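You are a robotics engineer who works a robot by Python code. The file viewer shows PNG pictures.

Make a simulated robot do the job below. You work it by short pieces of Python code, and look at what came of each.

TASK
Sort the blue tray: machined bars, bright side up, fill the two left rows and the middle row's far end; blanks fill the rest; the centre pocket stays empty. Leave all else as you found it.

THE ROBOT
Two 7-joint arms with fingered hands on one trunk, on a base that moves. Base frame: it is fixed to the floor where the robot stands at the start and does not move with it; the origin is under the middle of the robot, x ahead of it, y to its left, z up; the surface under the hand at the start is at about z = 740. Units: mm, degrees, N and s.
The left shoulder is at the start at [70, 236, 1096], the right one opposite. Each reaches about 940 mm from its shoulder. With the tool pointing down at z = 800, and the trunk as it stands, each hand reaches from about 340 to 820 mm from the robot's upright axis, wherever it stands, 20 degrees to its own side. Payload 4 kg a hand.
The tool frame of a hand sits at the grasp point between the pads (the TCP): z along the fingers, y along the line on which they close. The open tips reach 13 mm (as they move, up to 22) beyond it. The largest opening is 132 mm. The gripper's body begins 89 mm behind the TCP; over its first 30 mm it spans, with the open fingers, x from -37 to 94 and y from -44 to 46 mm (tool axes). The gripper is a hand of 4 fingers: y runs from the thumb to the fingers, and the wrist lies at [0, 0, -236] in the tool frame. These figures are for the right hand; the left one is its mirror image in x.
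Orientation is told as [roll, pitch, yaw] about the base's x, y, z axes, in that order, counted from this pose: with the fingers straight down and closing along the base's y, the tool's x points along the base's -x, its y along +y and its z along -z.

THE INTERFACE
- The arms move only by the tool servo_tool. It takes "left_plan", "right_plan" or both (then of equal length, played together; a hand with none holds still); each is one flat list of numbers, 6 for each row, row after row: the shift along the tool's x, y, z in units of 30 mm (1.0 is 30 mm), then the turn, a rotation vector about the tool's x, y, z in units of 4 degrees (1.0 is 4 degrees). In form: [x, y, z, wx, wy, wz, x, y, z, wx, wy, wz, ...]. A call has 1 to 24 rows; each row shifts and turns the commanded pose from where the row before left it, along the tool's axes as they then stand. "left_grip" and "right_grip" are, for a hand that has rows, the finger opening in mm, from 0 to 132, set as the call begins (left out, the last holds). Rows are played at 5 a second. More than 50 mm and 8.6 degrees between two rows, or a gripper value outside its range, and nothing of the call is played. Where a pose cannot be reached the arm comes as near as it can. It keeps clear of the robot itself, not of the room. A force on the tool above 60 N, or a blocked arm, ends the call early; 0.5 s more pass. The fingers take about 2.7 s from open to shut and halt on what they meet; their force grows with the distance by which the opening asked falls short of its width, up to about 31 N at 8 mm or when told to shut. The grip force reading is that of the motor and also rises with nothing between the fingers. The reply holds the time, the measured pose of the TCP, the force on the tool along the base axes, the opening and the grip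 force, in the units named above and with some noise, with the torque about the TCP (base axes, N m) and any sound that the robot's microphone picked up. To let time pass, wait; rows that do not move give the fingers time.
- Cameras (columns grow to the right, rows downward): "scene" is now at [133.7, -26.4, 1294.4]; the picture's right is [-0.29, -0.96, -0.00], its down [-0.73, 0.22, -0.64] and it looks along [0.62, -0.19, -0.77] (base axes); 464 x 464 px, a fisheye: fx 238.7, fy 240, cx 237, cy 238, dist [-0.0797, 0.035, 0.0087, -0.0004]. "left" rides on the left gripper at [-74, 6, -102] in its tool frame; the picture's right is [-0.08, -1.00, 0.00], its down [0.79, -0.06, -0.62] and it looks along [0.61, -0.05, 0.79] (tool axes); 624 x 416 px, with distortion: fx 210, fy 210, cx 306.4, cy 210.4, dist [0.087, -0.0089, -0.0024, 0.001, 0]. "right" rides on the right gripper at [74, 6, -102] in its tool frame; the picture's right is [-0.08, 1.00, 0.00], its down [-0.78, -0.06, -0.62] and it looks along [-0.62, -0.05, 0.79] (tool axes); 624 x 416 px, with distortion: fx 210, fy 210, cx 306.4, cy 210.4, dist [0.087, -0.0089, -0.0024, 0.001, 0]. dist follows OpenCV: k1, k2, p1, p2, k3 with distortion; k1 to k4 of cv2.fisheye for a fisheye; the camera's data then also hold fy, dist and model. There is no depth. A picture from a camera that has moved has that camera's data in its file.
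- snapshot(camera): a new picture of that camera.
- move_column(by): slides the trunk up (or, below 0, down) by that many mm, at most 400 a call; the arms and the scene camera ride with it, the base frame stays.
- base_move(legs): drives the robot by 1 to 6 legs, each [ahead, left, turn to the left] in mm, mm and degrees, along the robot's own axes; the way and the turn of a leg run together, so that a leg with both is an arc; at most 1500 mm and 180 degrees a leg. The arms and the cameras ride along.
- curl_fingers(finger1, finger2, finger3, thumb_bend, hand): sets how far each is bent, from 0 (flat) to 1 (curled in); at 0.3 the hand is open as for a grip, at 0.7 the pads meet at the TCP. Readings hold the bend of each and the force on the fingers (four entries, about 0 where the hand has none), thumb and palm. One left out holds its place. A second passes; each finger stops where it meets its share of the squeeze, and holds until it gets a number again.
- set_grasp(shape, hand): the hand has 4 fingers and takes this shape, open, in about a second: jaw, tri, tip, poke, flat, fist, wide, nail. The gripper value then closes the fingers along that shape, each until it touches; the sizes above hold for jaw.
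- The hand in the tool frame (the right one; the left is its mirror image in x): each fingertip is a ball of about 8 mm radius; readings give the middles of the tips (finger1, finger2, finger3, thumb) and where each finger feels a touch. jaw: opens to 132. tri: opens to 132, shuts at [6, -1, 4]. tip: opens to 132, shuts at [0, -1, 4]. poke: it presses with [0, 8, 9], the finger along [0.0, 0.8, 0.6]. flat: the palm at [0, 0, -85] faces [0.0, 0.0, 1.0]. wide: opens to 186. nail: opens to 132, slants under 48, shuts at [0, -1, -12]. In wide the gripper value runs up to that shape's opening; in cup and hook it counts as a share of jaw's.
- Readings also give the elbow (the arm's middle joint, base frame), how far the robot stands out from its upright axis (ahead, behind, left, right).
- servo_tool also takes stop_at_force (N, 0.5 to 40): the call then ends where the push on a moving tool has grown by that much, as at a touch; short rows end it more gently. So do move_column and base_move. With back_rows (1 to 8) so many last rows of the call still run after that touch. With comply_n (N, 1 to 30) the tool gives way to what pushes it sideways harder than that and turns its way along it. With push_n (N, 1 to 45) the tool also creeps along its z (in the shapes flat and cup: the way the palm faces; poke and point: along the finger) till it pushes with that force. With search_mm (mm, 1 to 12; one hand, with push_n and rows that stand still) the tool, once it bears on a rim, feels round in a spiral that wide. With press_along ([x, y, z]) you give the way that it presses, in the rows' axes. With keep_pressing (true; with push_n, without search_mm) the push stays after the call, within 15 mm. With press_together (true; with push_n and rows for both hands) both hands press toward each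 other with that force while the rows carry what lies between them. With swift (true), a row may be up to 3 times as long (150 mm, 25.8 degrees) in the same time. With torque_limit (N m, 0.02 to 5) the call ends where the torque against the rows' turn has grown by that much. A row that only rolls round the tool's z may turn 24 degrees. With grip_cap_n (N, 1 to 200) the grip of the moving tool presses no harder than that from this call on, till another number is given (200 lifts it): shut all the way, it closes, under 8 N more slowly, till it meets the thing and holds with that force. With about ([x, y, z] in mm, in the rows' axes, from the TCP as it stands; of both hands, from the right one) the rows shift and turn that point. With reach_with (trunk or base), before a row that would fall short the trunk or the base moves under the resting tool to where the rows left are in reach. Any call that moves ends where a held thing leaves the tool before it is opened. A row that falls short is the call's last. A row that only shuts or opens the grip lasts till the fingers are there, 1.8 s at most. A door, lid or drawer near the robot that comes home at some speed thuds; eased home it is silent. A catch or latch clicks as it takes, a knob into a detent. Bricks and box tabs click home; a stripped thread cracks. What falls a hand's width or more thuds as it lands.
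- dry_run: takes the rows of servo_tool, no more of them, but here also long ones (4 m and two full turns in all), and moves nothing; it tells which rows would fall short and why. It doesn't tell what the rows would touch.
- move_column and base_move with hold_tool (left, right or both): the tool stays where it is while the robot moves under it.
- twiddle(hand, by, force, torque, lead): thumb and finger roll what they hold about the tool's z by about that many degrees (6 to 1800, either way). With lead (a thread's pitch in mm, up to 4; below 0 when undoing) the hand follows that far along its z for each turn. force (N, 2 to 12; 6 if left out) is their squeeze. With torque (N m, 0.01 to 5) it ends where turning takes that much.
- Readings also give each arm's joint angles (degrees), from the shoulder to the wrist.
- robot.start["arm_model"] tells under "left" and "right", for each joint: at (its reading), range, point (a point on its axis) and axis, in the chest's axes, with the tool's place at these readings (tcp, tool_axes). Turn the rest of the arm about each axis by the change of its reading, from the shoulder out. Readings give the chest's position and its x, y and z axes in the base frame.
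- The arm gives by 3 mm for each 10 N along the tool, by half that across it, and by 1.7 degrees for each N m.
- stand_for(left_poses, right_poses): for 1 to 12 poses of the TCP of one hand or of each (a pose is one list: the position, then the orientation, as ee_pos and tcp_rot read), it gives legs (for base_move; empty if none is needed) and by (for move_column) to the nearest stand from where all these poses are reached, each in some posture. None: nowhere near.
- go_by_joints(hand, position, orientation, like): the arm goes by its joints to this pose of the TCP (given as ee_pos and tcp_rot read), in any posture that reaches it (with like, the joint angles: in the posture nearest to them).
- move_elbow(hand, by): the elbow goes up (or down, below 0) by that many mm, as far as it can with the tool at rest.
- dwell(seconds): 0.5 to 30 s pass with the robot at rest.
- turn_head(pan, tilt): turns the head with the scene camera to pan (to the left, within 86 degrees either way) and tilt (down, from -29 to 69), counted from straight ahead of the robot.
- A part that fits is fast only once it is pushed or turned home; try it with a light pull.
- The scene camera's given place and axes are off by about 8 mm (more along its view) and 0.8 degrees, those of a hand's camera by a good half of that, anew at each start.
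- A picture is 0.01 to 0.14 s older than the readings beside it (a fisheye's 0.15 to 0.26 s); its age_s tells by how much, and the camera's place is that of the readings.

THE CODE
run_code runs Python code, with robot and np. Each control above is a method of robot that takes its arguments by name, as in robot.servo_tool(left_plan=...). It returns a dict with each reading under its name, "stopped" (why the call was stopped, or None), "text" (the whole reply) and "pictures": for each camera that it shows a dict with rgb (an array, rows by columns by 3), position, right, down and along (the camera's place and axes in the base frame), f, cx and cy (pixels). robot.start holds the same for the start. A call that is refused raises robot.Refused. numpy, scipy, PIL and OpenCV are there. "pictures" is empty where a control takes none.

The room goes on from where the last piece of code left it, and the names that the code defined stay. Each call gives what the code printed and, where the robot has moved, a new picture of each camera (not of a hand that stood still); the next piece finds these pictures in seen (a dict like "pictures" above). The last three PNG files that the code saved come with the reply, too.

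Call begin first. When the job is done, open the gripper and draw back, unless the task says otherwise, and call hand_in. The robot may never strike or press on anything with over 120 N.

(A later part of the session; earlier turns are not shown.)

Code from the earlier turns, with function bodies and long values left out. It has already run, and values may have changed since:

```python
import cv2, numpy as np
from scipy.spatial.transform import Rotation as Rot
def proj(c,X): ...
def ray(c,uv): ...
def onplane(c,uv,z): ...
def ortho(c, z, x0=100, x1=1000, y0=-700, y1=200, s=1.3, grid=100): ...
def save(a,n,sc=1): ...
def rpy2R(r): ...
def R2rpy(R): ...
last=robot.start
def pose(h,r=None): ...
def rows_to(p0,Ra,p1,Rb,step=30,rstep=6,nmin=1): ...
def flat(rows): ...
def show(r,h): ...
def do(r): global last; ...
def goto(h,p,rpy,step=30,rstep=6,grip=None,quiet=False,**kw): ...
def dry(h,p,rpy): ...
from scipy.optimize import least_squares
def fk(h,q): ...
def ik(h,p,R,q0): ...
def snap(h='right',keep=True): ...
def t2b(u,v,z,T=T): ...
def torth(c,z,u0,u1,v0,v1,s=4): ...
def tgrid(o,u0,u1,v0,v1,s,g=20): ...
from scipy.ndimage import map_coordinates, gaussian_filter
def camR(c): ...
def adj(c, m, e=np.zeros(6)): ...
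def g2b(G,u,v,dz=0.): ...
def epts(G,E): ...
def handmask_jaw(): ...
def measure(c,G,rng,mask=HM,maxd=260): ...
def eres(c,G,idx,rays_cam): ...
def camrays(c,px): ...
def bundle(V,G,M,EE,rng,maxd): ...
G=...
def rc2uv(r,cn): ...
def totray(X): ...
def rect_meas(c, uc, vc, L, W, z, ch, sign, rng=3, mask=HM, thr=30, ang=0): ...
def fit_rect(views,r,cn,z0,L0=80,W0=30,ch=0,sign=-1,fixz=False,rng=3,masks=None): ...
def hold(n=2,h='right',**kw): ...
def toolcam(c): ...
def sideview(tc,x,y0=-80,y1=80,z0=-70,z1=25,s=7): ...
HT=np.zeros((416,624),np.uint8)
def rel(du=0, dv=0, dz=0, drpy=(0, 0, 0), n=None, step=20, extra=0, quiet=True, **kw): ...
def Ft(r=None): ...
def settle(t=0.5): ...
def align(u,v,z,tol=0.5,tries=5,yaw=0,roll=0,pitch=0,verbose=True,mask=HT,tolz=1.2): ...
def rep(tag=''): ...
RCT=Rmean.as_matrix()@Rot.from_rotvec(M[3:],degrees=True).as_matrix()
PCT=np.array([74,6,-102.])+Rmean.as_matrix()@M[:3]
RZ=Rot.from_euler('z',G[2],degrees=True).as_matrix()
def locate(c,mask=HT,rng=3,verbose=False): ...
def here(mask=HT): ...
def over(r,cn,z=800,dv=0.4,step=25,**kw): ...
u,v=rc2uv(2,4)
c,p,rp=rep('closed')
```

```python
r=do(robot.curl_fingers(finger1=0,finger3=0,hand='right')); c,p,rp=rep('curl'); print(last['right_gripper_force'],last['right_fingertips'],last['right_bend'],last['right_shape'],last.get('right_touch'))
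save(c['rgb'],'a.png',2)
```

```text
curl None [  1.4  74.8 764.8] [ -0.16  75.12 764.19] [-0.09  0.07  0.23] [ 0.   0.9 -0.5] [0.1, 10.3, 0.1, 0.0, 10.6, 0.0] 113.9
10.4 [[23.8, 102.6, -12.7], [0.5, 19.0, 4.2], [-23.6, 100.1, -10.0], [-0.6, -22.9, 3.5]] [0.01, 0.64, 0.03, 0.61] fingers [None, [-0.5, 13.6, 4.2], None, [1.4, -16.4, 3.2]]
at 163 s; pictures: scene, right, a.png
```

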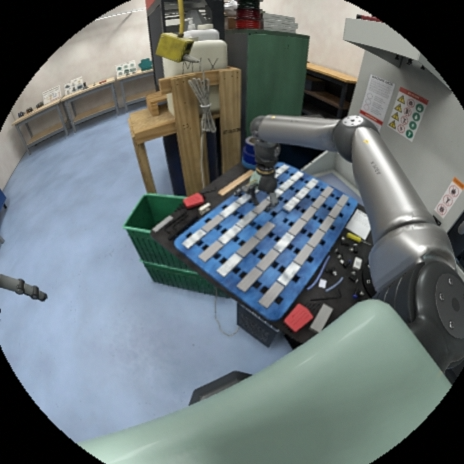

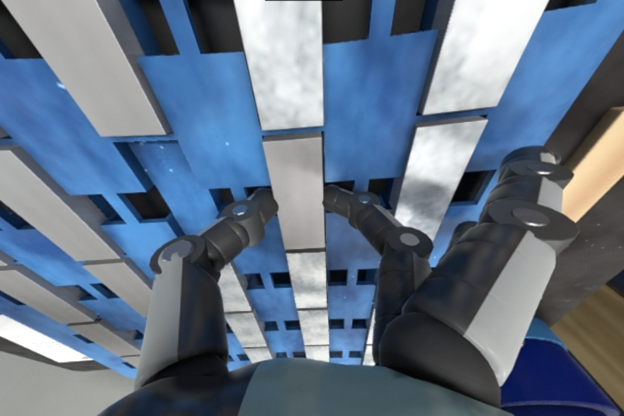

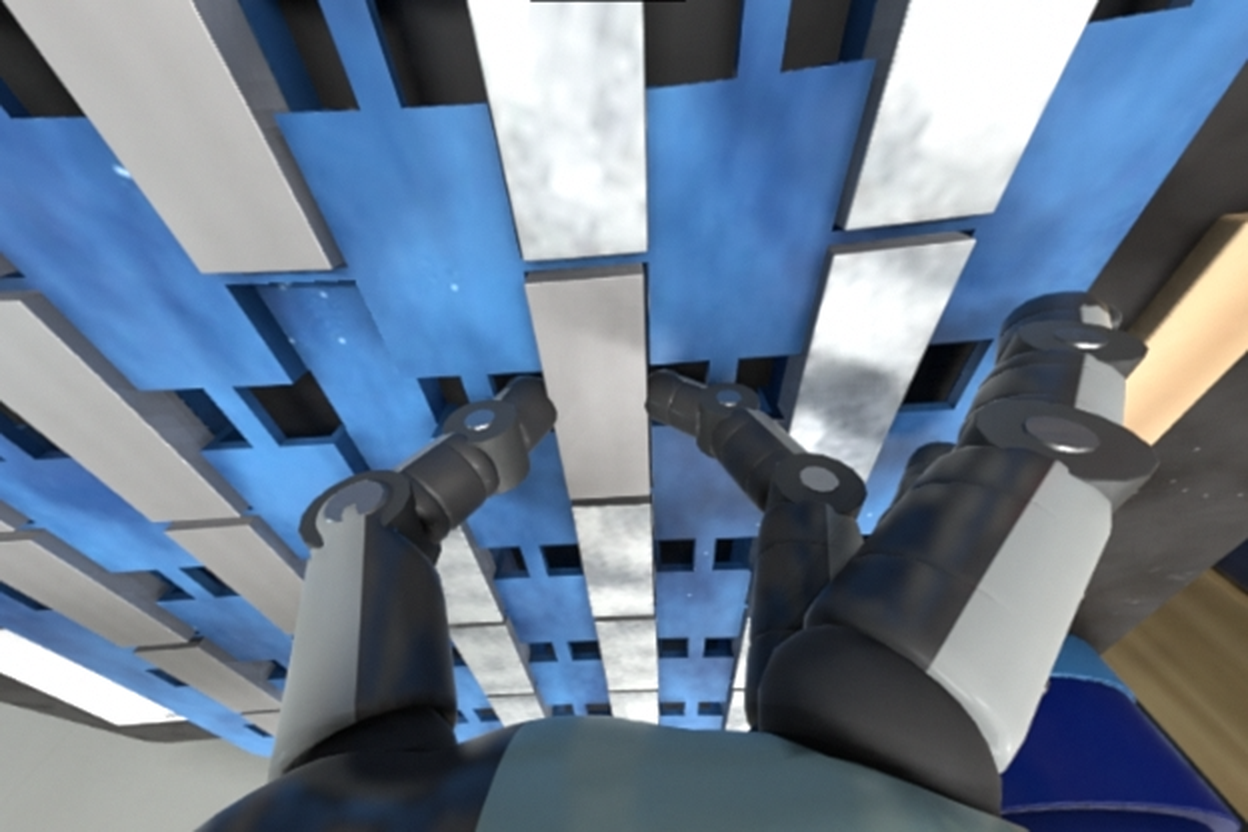

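```python
def tcam(c):
    o=dict(c); o['position']=PCT.copy(); o['right'],o['down'],o['along']=RCT.T; return o
BL,BW=80.95,29.9
# bar top-face frame in the tool frame: b=(x,y,z,rx,ry,rz)
def bar_inhand(c,b0=(0,-1.5,-3,0,0,0),verbose=True):
    tc=tcam(c); b=np.array(b0,float); im=c['rgb'].astype(float)
    pts=[(0,BL/2,t*BW/2,1,0) for t in np.linspace(-.75,.75,9)]+[(1,-BL/2,t*BW/2,-1,0) for t in np.linspace(-.75,.75,9)]
    ts=(-.92,-.85,-.78,-.7,-.62,-.55,.35,.45,.55,.65,.75,.85,.92)
    pts+=[(2,t*BL/2,BW/2,0,1) for t in ts]+[(3,t*BL/2,-BW/2,0,-1) for t in ts]; pts=np.array(pts)
    for rng in (3.0,1.5,1.0):
        s=np.arange(-rng-1.5,rng+1.51,0.1); R=Rot.from_rotvec(b[3:],degrees=True).as_matrix()
        L=np.stack([pts[:,1:2]+pts[:,3:4]*s,pts[:,2:3]+pts[:,4:5]*s,0*pts[:,1:2]*s],-1)
        P_=proj(tc,L@R.T+b[:3])
        v=-map_coordinates(im[...,0],[P_[...,1],P_[...,0]],order=3,mode='nearest')
        g=np.gradient(gaussian_filter(v,(0,3)),axis=1); g[:,:15]=0; g[:,-15:]=0
        # innermost strong edge
        k=[]
        for gi in g:
            pk_=[j for j in range(16,len(s)-16) if gi[j]>=gi[j-1] and gi[j]>gi[j+1] and gi[j]>max(0.45*gi.max(),1.5)]
            k.append(pk_[0] if pk_ else -1)
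        k=np.array(k); good=k>0; e=pts[good,0].astype(int); d=ray(tc,P_[np.arange(len(k)),k][good])
        def f(b):
            R=Rot.from_rotvec(b[3:],degrees=True).as_matrix(); o=R.T@(PCT-b[:3]); dd=d@R
            X=o+dd*(-o[2]/dd[:,2])[:,None]
            return np.r_[np.choose(e,[X[:,0]-BL/2,-X[:,0]-BL/2,X[:,1]-BW/2,-X[:,1]-BW/2]),b[3]*0.15,b[4]*0.02]
        sol=least_squares(f,b,loss='soft_l1',f_scale=0.15); b=sol.x
    if verbose: print('bar',b.round(2),'n',np.bincount(e,minlength=4),'med',np.median(np.abs(sol.fun)).round(2))
    return b
def bar_world(c,b):
    R=Rot.from_rotvec(b[3:],degrees=True).as_matrix()
    return totray(c['ptrue']+c['Rtrue']@b[:3]), R2rpy(RZ.T@c['Rtrue']@R)
def drawbar(c,b,name='a.png'):
    tc=tcam(c); R=Rot.from_rotvec(b[3:],degrees=True).as_matrix()
    q=proj(tc,np.array([[BL/2,BW/2,0],[BL/2,-BW/2,0],[-BL/2,-BW/2,0],[-BL/2,BW/2,0]])@R.T+b[:3])
    o=cv2.resize(c['rgb'][90:300,170:450],None,fx=4,fy=4,interpolation=cv2.INTER_CUBIC)
    for x,y in q: cv2.circle(o,(int((x-170+.5)*4),int((y-90+.5)*4)),3,(255,0,0),-1)
    save(o,name)
b=bar_inhand(c); print([x.round(2) for x in bar_world(c,b)])
rel(dz=6,n=4); c,p,rp=rep('lift6'); b=bar_inhand(c,b); print([x.round(2) for x in bar_world(c,b)])
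if min(last['right_finger forces'][1],last['right_finger forces'][4])>5:
    rel(dz=18,n=4); c,p,rp=rep('lift24'); b=bar_inhand(c,b); print([x.round(2) for x in bar_world(c,b)],last['right_mean force'])
drawbar(c,b)
```

```text
bar [-0.61 -0.53  3.14  0.2  -0.27  0.11] n [ 9  9 13 13] med 0.01
[array([  0.44,  74.59, 761.05]), array([-0.29, -0.21,  0.12])]
lift6 None [  0.4  74.5 770. ] [  0.42  75.14 769.33] [-0.04  0.05  0.25] [ 0.3  0.1 -0.8] [0.0, 10.2, 0.0, 0.0, 10.2, 0.0] 113.9
bar [-0.59 -0.56  3.42  0.8  -0.02  0.1 ] n [ 9  0 13 13] med 0.07
[array([  1.01,  74.58, 765.91]), array([-0.84,  0.04,  0.15])]
lift24 None [ -0.2  74.4 788.9] [  0.22  75.2  788.04] [-0.04 -0.    0.25] [-0.   0.2 -0.6] [0.0, 10.3, 0.1, 0.0, 10.4, 0.1] 113.9
bar [-0.48 -0.45  3.06  0.81  0.06  0.06] n [ 9  1 13 13] med 0.01
[array([  0.7 ,  74.75, 784.99]), array([-0.85,  0.06,  0.19])] [0.29, -0.04, -0.84]
at 166 s; pictures: scene, right, a.png
```

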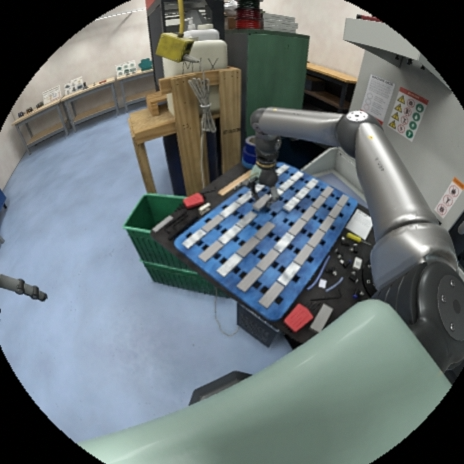

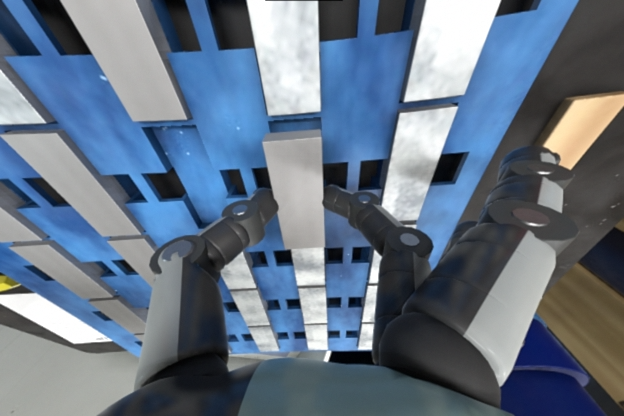

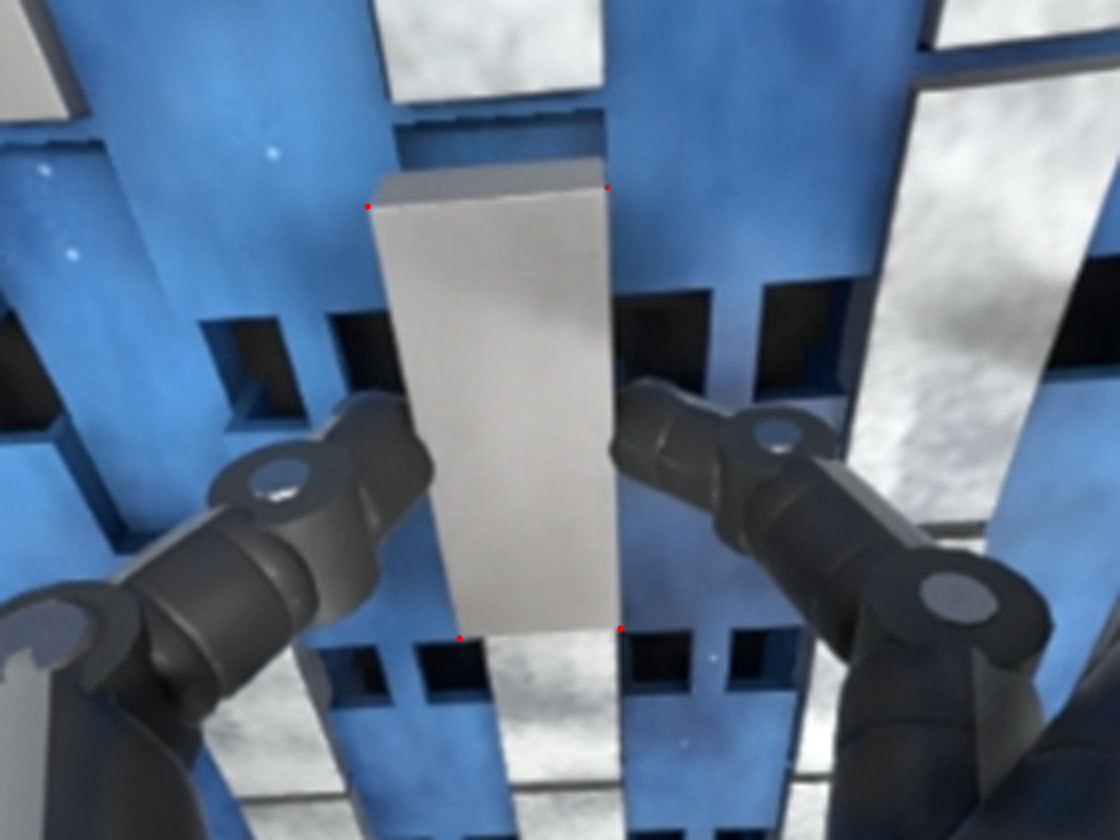

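```python
def barstate(b,verbose=False):
    c,p,rp=here(); b=bar_inhand(c,b,verbose); bp,br=bar_world(c,b); return c,b,bp,br
def align_bar(r,cn,z,b,tol=0.3,tries=10):
    u,v=rc2uv(r,cn)
    for i in range(tries):
        c,b,bp,br=barstate(b)
        d=np.array([u,v,z])-bp; dr=-br*np.array([0.6,0.8,0.9])
        if (np.abs(d[:2]).max()<tol and abs(d[2])<0.7 and abs(br[2])<0.25 and abs(br[1])<0.6) or i==tries-1: break
        g=np.where(np.abs(d)>1.2,1.0,0.6); g[2]=1
        rel(*(d*g),drpy=np.clip(dr,-4,4),step=6)
    print('bar aligned',i,(bp-[u,v,0]).round(2),br.round(2),'in hand',b.round(2))
    return c,b,bp,br
rel(dv=-G[5],step=15)
c,b,bp,br=align_bar(3,4,776,b,tol=1.0)
c,b,bp,br=align_bar(3,4,771,b)
rel(dz=766-bp[2],n=4,stop_at_force=3); c,b,bp,br=barstate(b,True); print(last['stopped'],bp.round(2),br.round(2),Ft())
drawbar(c,b)
```

```text
bar aligned 1 [  0.55  -0.31 775.98] [-0.74 -0.1   0.19] in hand [-0.52 -0.49  2.97  0.66 -0.14  0.06]
bar aligned 2 [ -0.13   0.02 771.07] [-0.39  0.05 -0.02] in hand [-0.48 -0.48  3.1   1.11  0.21  0.06]
bar [-0.55 -0.52  3.2   0.64  0.05  0.11] n [ 9  0 13 13] med 0.02
None [  0.43  -0.47 766.05] [ 0.13 -0.05 -0.04] [ 0.   0.4 -1. ]
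at 174 s; pictures: scene, right, a.png
```

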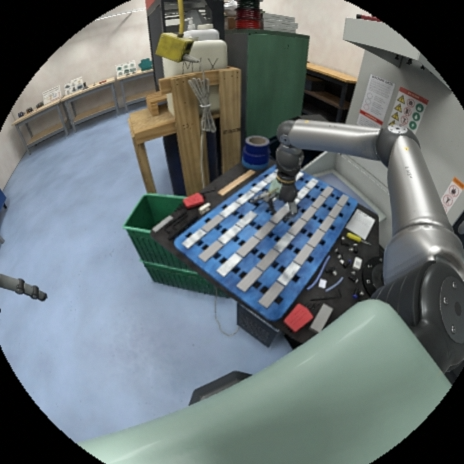

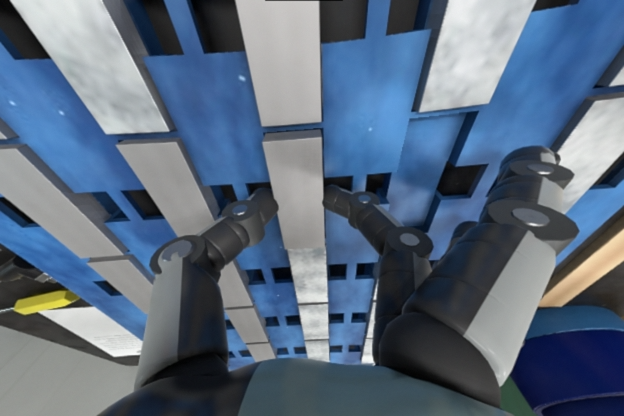

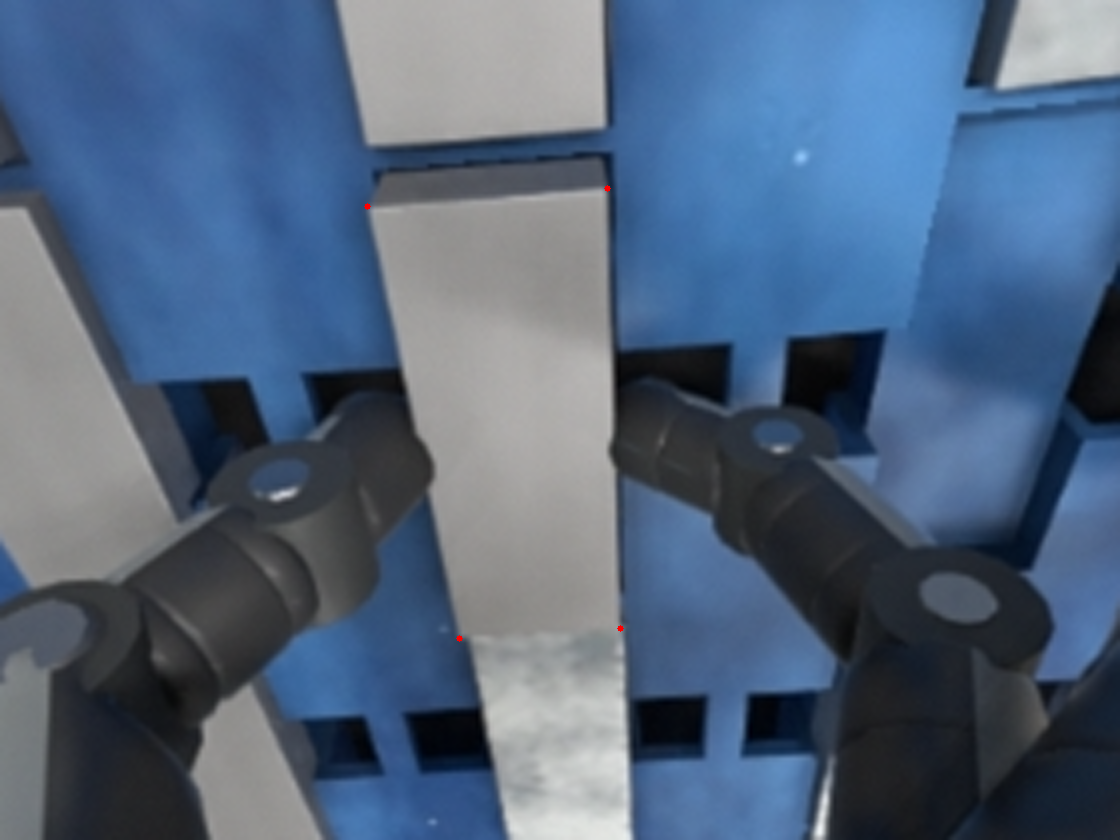

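```python
rel(du=-0.2,dv=0.3,dz=760.6-bp[2],n=4,stop_at_force=4); c,b,bp,br=barstate(b,True); print(last['stopped'],bp.round(2),br.round(2),Ft())
if bp[2]<761.9:
    r=do(robot.curl_fingers(finger2=0.6,thumb_bend=0.595,hand='right')); c,p,rp=rep('open'); print(last['right_fingertips'])
    if max(last['right_finger forces'])<8:
        rel(dz=6,n=3); c,p,rp=rep('up6')
        rel(dz=20,n=3); c,p,rp=rep('up26')
        print(fit_rect([c['adj']],3,4,761.15,BL,BW,fixz=True))
```

```text
bar [-0.7  -0.49  3.22  0.59 -0.1   0.11] n [ 9  9 13 13] med 0.02
None [  0.4   -0.09 761.07] [ 0.15 -0.25 -0.03] [-0.5  0.8 -0.2]
open None [  0.1   0.6 765.5] [ -0.76   0.53 766.26] [ 0.79 -0.19  0.03] [-0.9 -0.1  4.3] [0.0, 2.7, 0.0, 0.0, 3.0, 0.0] 116.2
[[23.8, 102.6, -12.7], [-0.1, 23.5, 3.9], [-23.3, 89.9, -2.8], [0.7, -24.6, 4.4]]
up6 None [ -0.2   0.7 768.6] [ -0.99   0.98 769.63] [ 0.76 -0.1   0.07] [-0.1 -0.6  0.5] [0.0, 0.0, 0.1, 0.1, 0.1, 0.1] 118.2
up26 None [ -0.6  -0.4 790.4] [ -0.79   0.78 789.92] [ 0.73 -0.21  0.04] [ 0.3 -0.2 -0.2] [0.1, 0.1, 0.0, 0.0, 0.0, 0.1] 118.2
(array([  0.23731097,   0.26953397,  -0.11823678,  81.04116473,  29.64085513, 761.15000128]), 1, np.float64(0.03694230711672475))
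at 180 s; pictures: scene, right
```

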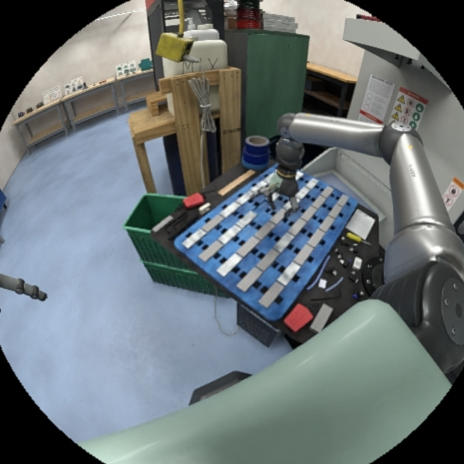

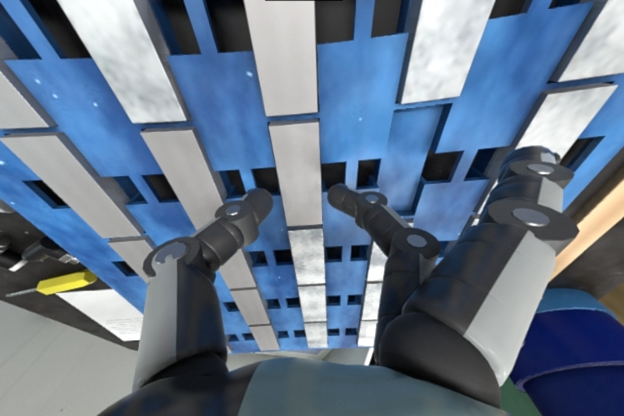

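```python
def ff(): return last['right_finger forces']
def approach(r,cn):
    u,v=rc2uv(r,cn)
    over(r,cn,795)
    do(robot.set_grasp(shape='tip',hand='right')); hold(1,right_grip=34)
    c,p,rp=align(u,v+0.4,779,tol=0.7)
    rel(dz=765.5-p[2],n=7,stop_at_force=7); return rep('down')
c,p,rp=approach(4,3)
do(robot.curl_fingers(finger1=0,finger3=0,finger2=0.615,thumb_bend=0.605,hand='right')); c,p,rp=rep('30'); print(last['right_fingertips'])
rel(dz=-1.5,n=2,stop_at_force=6); c,p,rp=rep('deeper')
do(robot.curl_fingers(finger2=0.65,thumb_bend=0.64,hand='right')); c,p,rp=rep('closed'); print(last['right_fingertips'],last['right_bend'],last.get('right_touch'))
b=bar_inhand(c,(0,-.5,3,0,0,0)); print([x.round(2) for x in bar_world(c,b)]); drawbar(c,b)
```

```text
aligned 1 [-85.94 -74.95 779.25] [-0.26  0.13  0.04]
down None [-85.3 -75.  767. ] [-86.68 -74.66 766.52] [-0.17  0.2   0.03] [-1.   1.3  3. ] [0.1, 2.5, 0.0, 0.0, 2.5, 0.0] 32.3
30 None [-87.  -74.4 766.3] [-86.51 -74.3  766.5 ] [-0.27  0.21  0.01] [-0.7  2.4  2.8] [0.0, 0.7, 0.1, 0.0, 3.3, 0.0] 117.6
[[23.0, 103.6, -13.2], [0.0, 23.0, 5.7], [-22.8, 103.1, -13.1], [0.2, -25.8, 4.7]]
deeper None [-85.2 -76.7 765. ] [-86.75 -76.44 765.08] [-0.37  0.25  0.  ] [-0.2  0.5  2.4] [0.0, 2.5, 0.0, 0.0, 4.0, 0.1] 114.2
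closed None [-85.9 -78.4 765.1] [-86.79 -78.03 764.89] [-0.28  0.21  0.  ] [-0.3 -3.9  3.9] [0.0, 8.1, 0.1, 0.0, 6.5, 0.0] 110.8
[[23.0, 103.6, -13.2], [-0.9, 23.8, 6.9], [-22.8, 103.1, -13.1], [-0.3, -19.1, 3.9]] [0.0, 0.6, 0.0, 0.65] [None, [0.1, 24.9, 6.2], None, [0.2, -11.4, 3.8]]
bar [-6.33  1.57 14.67  0.89 -9.9  -0.88] n [9 9 0 6] med 0.05
[array([-80.51, -76.53, 750.19]), array([-1.26, -9.68,  1.01])]
at 193 s; pictures: scene, right, a.png
```

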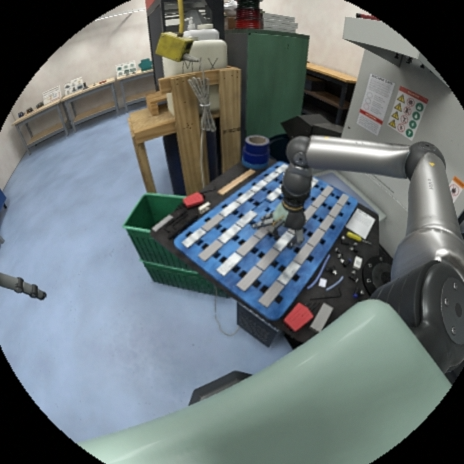

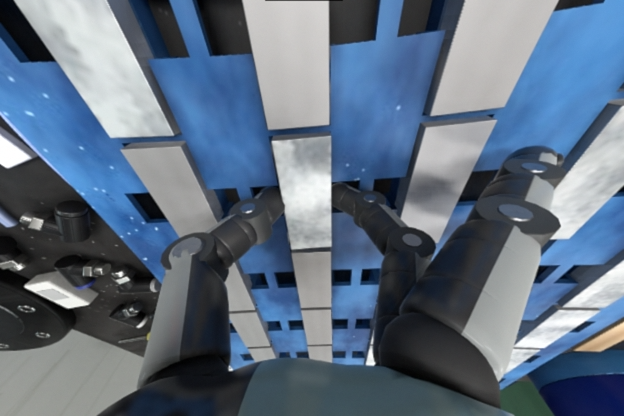

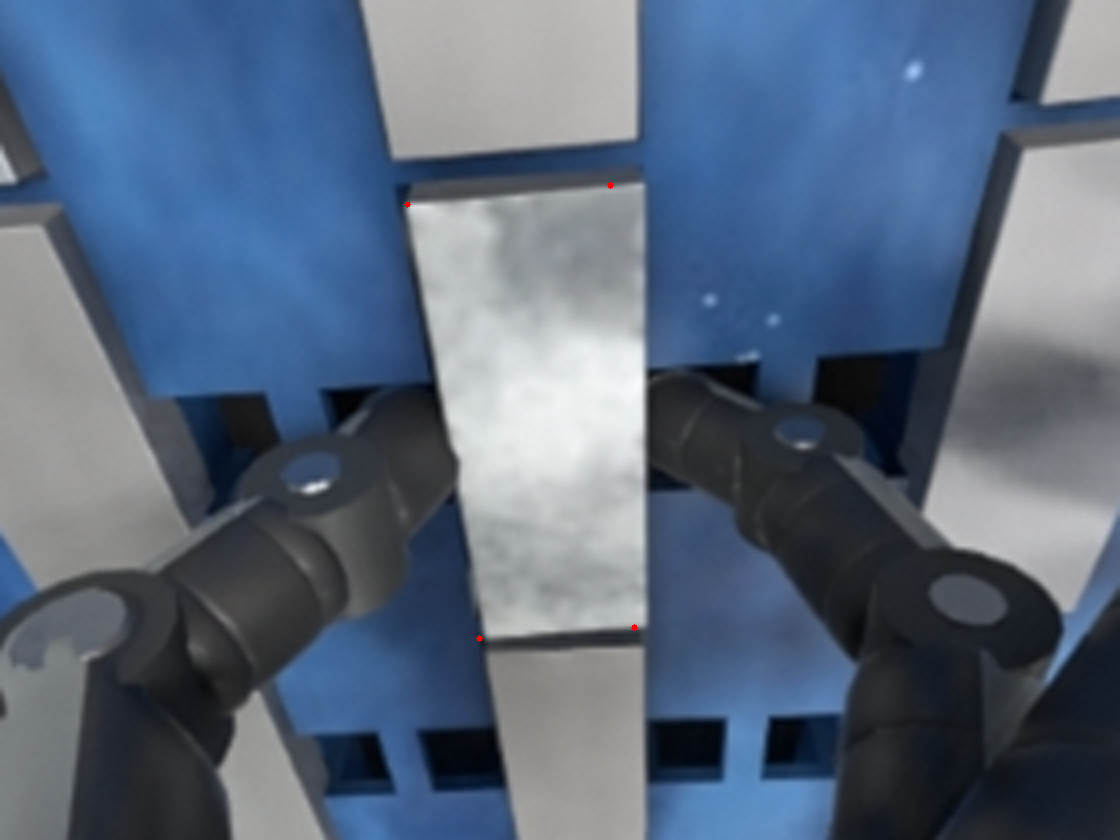

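```python
do(robot.curl_fingers(finger2=0.6,thumb_bend=0.595,hand='right')); rep('open')
rel(dz=8,n=3); rel(dz=20,n=2); rep('up')
def grasp(r,cn):
    c,p,rp=approach(r,cn)
    hold(3,right_grip=29.5); c,p,rp=rep('29.5')
    if p[2]>765.6: rel(dz=-min(2,p[2]-764.6),n=2,stop_at_force=6); c,p,rp=rep('deeper')
    hold(4,right_grip=24,grip_cap_n=12); c,p,rp=rep('closed')
    do(robot.curl_fingers(finger1=0,finger3=0,hand='right')); c,p,rp=rep('spare off'); print(last.get('right_touch'))
    u,v=rc2uv(r,cn)
    b0=np.r_[c['Rtrue'].T@(t2b(u,v,761.15)-c['ptrue']),0,0,0]
    b=bar_inhand(c,b0); bp,br=bar_world(c,b); print('bar',(bp-[u,v,0]).round(2),br.round(2)); return c,b
c,b=grasp(4,3); drawbar(c,b)
```

```text
open None [-86.2 -74.3 765. ] [-86.86 -73.55 765.74] [0.08 0.22 0.06] [0.7 4.2 2.6] [0.0, 3.7, 0.1, 0.0, 7.1, 0.0] 118.7
up None [-85.1 -74.9 791.6] [-85.72 -74.24 790.22] [-0.24  0.14  0.02] [-1.5  0.2  0.9] [0.0, 0.0, 0.1, 0.1, 0.1, 0.0] 120.0
aligned 1 [-86.11 -74.98 779.19] [ 0.08 -0.21  0.05]
down None [-85.6 -74.9 765.4] [-86.43 -74.49 766.68] [ 0.16 -0.15  0.05] [-1.2  0.4  3.6] [0.0, 2.7, 0.0, 0.0, 2.0, 0.0] 32.9
29.5 None [-85.4 -75.5 766. ] [-86.15 -74.76 765.56] [ 0.02 -0.13  0.03] [-0.7 -0.7  2.1] [0.1, 0.4, 0.1, 0.1, 0.9, 0.0] 28.5
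closed None [-85.7 -73.7 767.3] [-86.29 -73.27 766.33] [ 0.61 -0.17  0.04] [0.2 2.9 1.1] [2.7, 7.1, 2.7, 0.0, 9.1, 0.1] 26.2
spare off None [-85.7 -74.6 764.8] [-86.14 -74.82 765.42] [ 0.1  -0.11  0.05] [-0.1 -1.5  0.4] [0.0, 7.7, 0.0, 0.1, 8.0, 0.0] 112.7
[None, [0.5, 14.2, 4.4], None, [-0.1, -15.9, 2.6]]
bar [ 0.05 -0.25  4.02 -0.12  0.17 -0.08] n [ 9  9 13 13] med 0.02
bar [ -0.26  -0.16 761.4 ] [0.22 0.06 0.13]
at 211 s; pictures: scene, right, a.png
```

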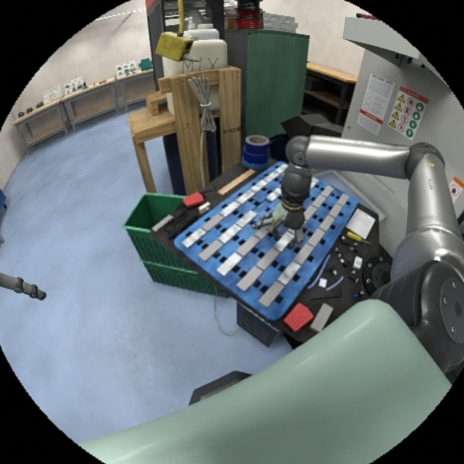

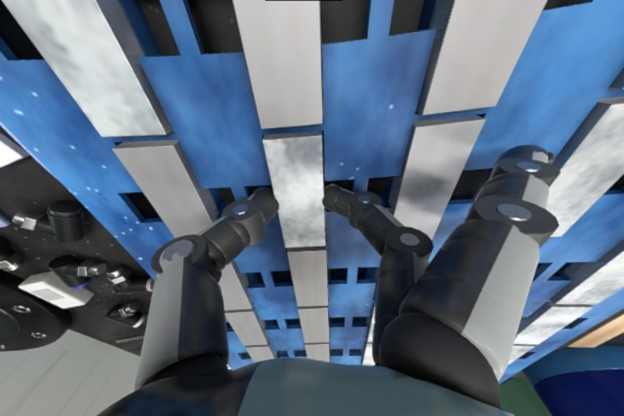

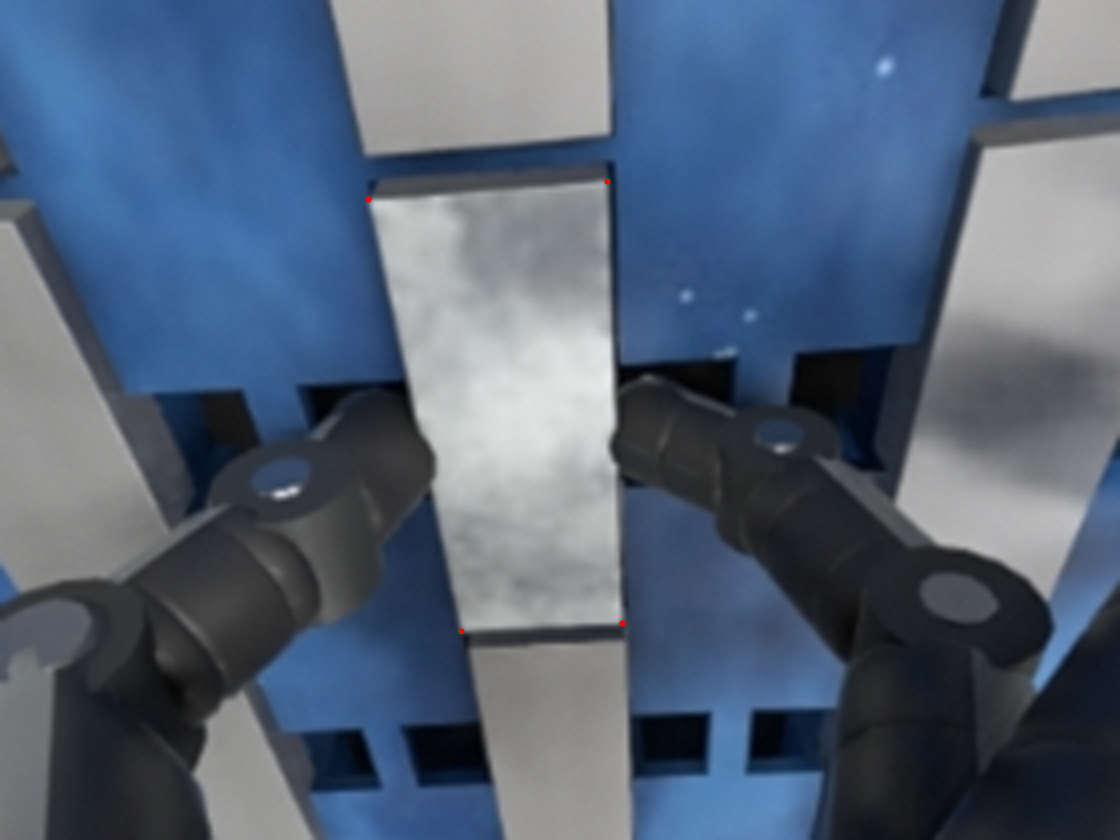

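```python
def held(): return min(ff()[1],ff()[4])>4
def lift(b):
    rel(dz=9,n=5); c,b,bp,br=barstate(b); print('lift',bp.round(2),br.round(2),b.round(2),ff(),Ft())
    assert held() and bp[2]>766
    rel(dz=17,n=3); c,b,bp,br=barstate(b); print('lift',bp.round(2),br.round(2),b.round(2),ff(),Ft())
    assert held() and abs(br[1])<5
    return c,b,bp,br
def carry(r,cn,bp,b):
    u,v=rc2uv(r,cn); rel(u-bp[0],v-bp[1],0,step=18,extra=1); assert held() and not last['stopped']
    c,b,bp,br=align_bar(r,cn,777,b,tol=1.0)
    c,b,bp,br=align_bar(r,cn,771,b)
    rel(dz=766-bp[2],n=4,stop_at_force=3); st=last['stopped']; c,b,bp,br=barstate(b); print('mouth',st,(bp-[u,v,0]).round(2),br.round(2),Ft())
    return c,b,bp,br
c,b,bp,br=lift(b)
c,b,bp,br=carry(2,4,bp,b); drawbar(c,b)
```

```text
lift [-86.42 -74.45 770.2 ] [-0.18  0.26  0.1 ] [ 0.15 -0.17  4.11  0.17  0.41 -0.09] [0.0, 7.6, 0.0, 0.0, 7.7, 0.1] [ 0.8 -0.3 -0.8]
lift [-85.97 -74.64 787.36] [-0.51  0.25  0.11] [ 0.2  -0.14  4.    0.51  0.48 -0.11] [0.0, 7.6, 0.0, 0.1, 7.6, 0.1] [ 0.2 -0.3 -1.2]
bar aligned 3 [ -0.1    0.61 776.67] [0.63 0.03 0.16] in hand [ 0.06 -0.15  4.27  0.65  0.23 -0.11]
bar aligned 1 [  0.1   -0.21 770.98] [-0.48 -0.18  0.16] in hand [ 0.07 -0.12  4.35  1.31  0.26 -0.11]
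mouth None [  0.34   0.57 766.11] [-0.4  -0.47  0.2 ] [-0.7  0.5 -0.8]
at 225 s; pictures: scene, right, a.png
```

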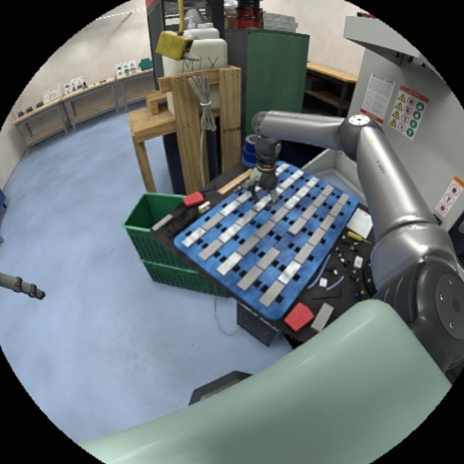

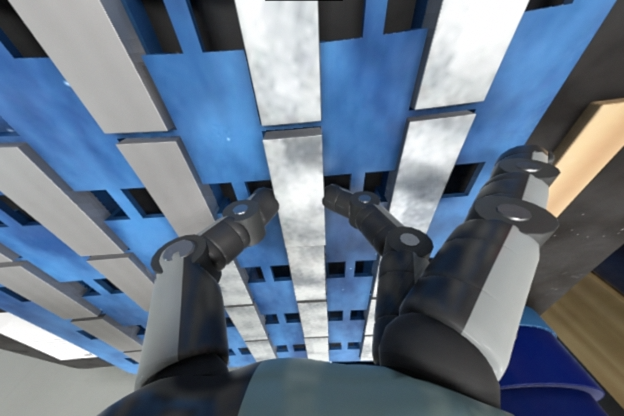

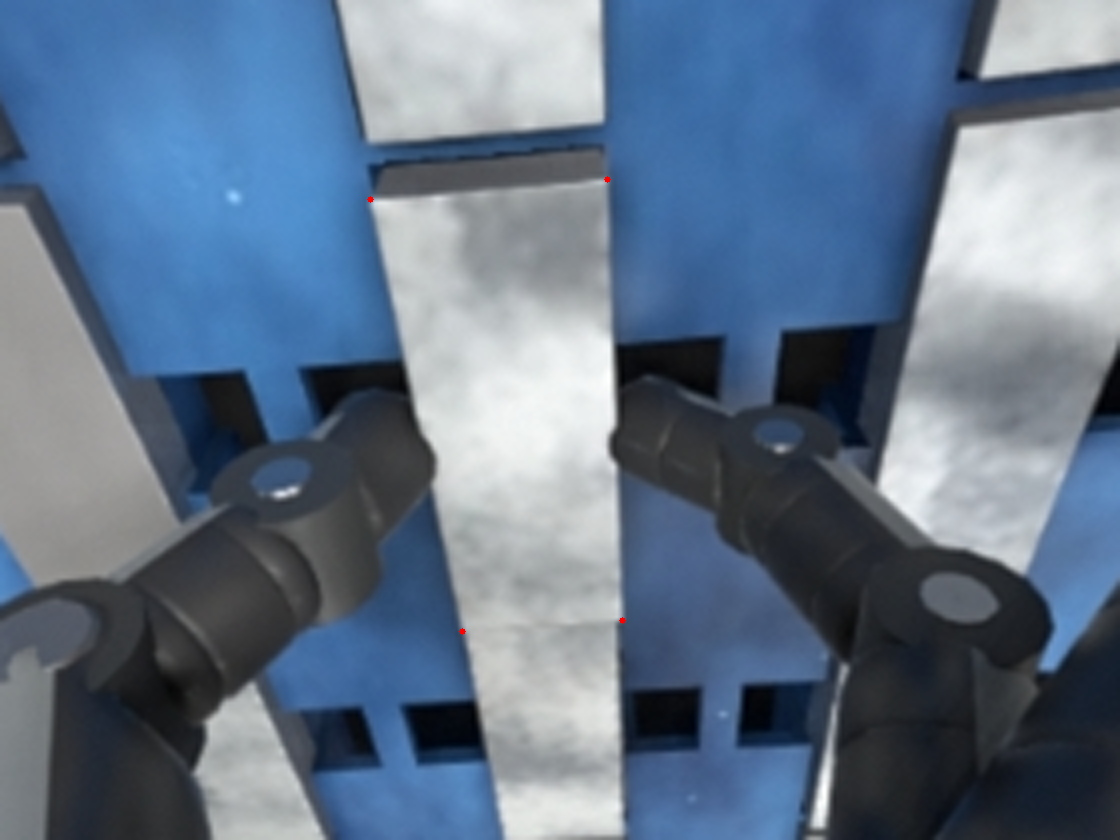

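```python
def seat(r,cn,bp,b):
    u,v=rc2uv(r,cn)
    rel(du=(u-bp[0])*.5,dv=(v-bp[1])*.5,dz=760.7-bp[2],n=4,stop_at_force=4); st=last['stopped']; c,b,bp,br=barstate(b); print('seated',st,(bp-[u,v,0]).round(2),br.round(2),Ft())
    assert bp[2]<762.0 and abs(br[1])<1.5
    do(robot.curl_fingers(finger2=0.602,thumb_bend=0.595,hand='right')); rep('open')
    rel(dz=8,n=3); rel(dz=20,n=3); c,p,rp=rep('up')
    b0=np.r_[c['Rtrue'].T@(t2b(u,v,761.15)-c['ptrue']),0,0,0]
    bb=bar_inhand(c,b0); q1,q2=bar_world(c,bb); print('left at',(q1-[u,v,0]).round(2),q2.round(2)); return c
c=seat(2,4,bp,b); save(c['rgb'],'b.png',1.5)
c,b=grasp(1,2); drawbar(c,b)
```

```text
seated None [ -0.4    0.15 760.6 ] [ 0.55 -0.55  0.25] [0.4 0.3 0.3]
open None [ -1.3  75.5 767.8] [ -1.28  75.54 767.81] [ 0.87 -0.42  0.07] [0.6 1.8 5.9] [0.0, 2.9, 0.1, 0.0, 4.5, 0.0] 116.9
up None [  0.3  76.3 794.6] [ -0.17  75.49 792.89] [ 0.87 -0.48  0.06] [0.  0.6 0.2] [0.1, 0.0, 0.0, 0.1, 0.0, 0.0] 119.2
bar [ 0.52 -0.82 32.68  1.54 -0.24 -0.18] n [ 9  9 13 13] med 0.08
left at [ -0.42   0.25 760.2 ] [-0.67 -0.72  0.24]
aligned 1 [-171.6   150.28  778.55] [-0.1   0.16 -0.01]
down None [-170.4  150.4  767.9] [-171.22  150.68  767.43] [ 0.01  0.2  -0.03] [-0.7 -1.3  2.7] [0.0, 2.7, 0.1, 0.0, 0.7, 0.0] 32.9
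29.5 None [-171.   149.4  766.1] [-171.19  150.77  766.98] [-0.04  0.18 -0.03] [-0.7 -0.8  0. ] [0.0, 1.1, 0.0, 0.0, 0.2, 0.0] 27.8
deeper None [-169.8  150.3  764.3] [-171.39  150.48  765.17] [ 0.06  0.06 -0.08] [ 1.  -2.   2.5] [0.1, 3.9, 0.1, 0.1, 0.2, 0.0] 30.3
closed None [-170.5  150.5  763.7] [-171.36  151.26  764.37] [ 0.09  0.22 -0.03] [ 0.1 -0.8  2.9] [1.2, 9.9, 0.0, 0.1, 10.7, 0.0] 27.0
spare off None [-170.4  150.3  763.6] [-171.32  151.17  764.19] [-0.05  0.13 -0.01] [ 0.1 -0.6  2.3] [0.1, 10.2, 0.1, 0.0, 10.3, 0.0] 110.5
[None, [0.4, 13.4, 4.8], None, [0.4, -15.6, 3.7]]
bar [ 0.57 -0.35  3.39 -0.36 -0.4  -0.12] n [ 9  9 13 13] med 0.02
bar [ -0.05   0.99 760.8 ] [ 0.31 -0.27  0.11]
at 247 s; pictures: scene, right, b.png, a.png
```

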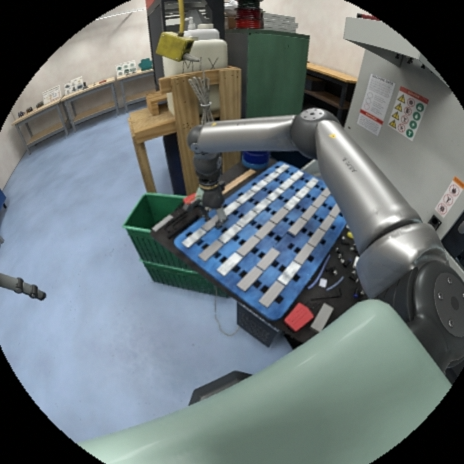

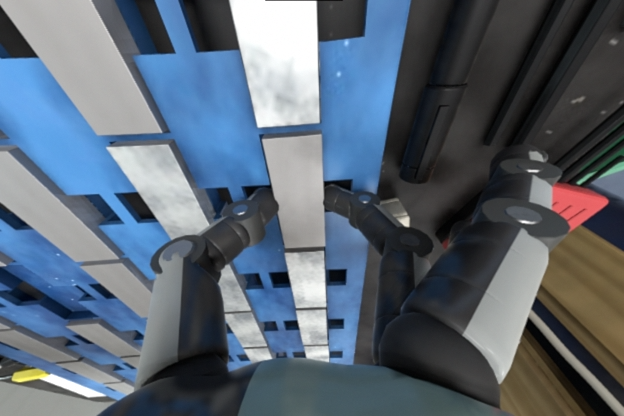

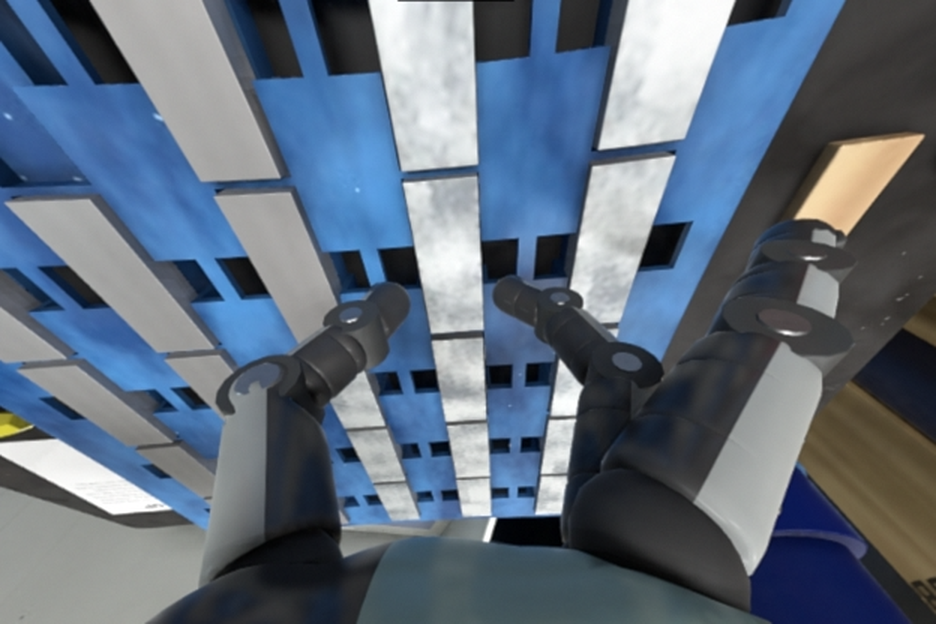

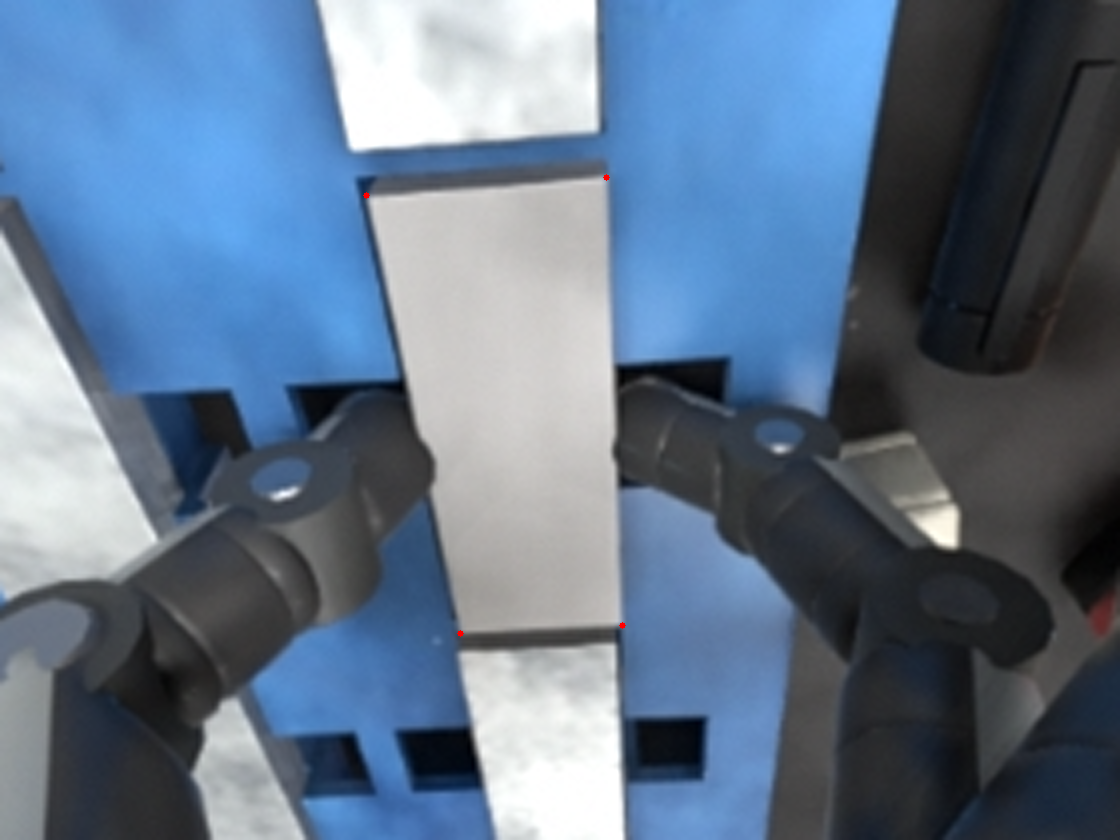

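```python
c,b,bp,br=lift(b); c12=c; save(c['rgb'],'b.png',1.5)
c,b,bp,br=carry(4,3,bp,b); drawbar(c,b)
```

```text
lift [-171.3   150.17  768.87] [-0.89 -0.03  0.19] [ 0.75 -0.18  3.65  0.84 -0.21 -0.19] [0.0, 9.9, 0.0, 0.1, 9.8, 0.1] [-0.2 -0.2 -1.2]
lift [-171.25  150.78  785.73] [-1.43  0.13  0.1 ] [ 0.77 -0.16  3.61  1.36 -0.02 -0.14] [0.0, 9.8, 0.1, 0.0, 9.8, 0.1] [-0.  -0.1 -0.8]
bar aligned 1 [ -0.5    0.34 777.46] [-0.31 -0.11  0.09] in hand [ 0.8  -0.13  3.35  0.87 -0.24 -0.16]
bar aligned 1 [ -0.02   0.2  771.45] [-0.18  0.17  0.11] in hand [ 0.77 -0.12  3.38  1.09 -0.42 -0.17]
mouth None [ -0.38   0.65 765.78] [0.1  0.77 0.05] [ 0.7 -0.5 -0.2]
at 260 s; pictures: scene, right, b.png, a.png
```

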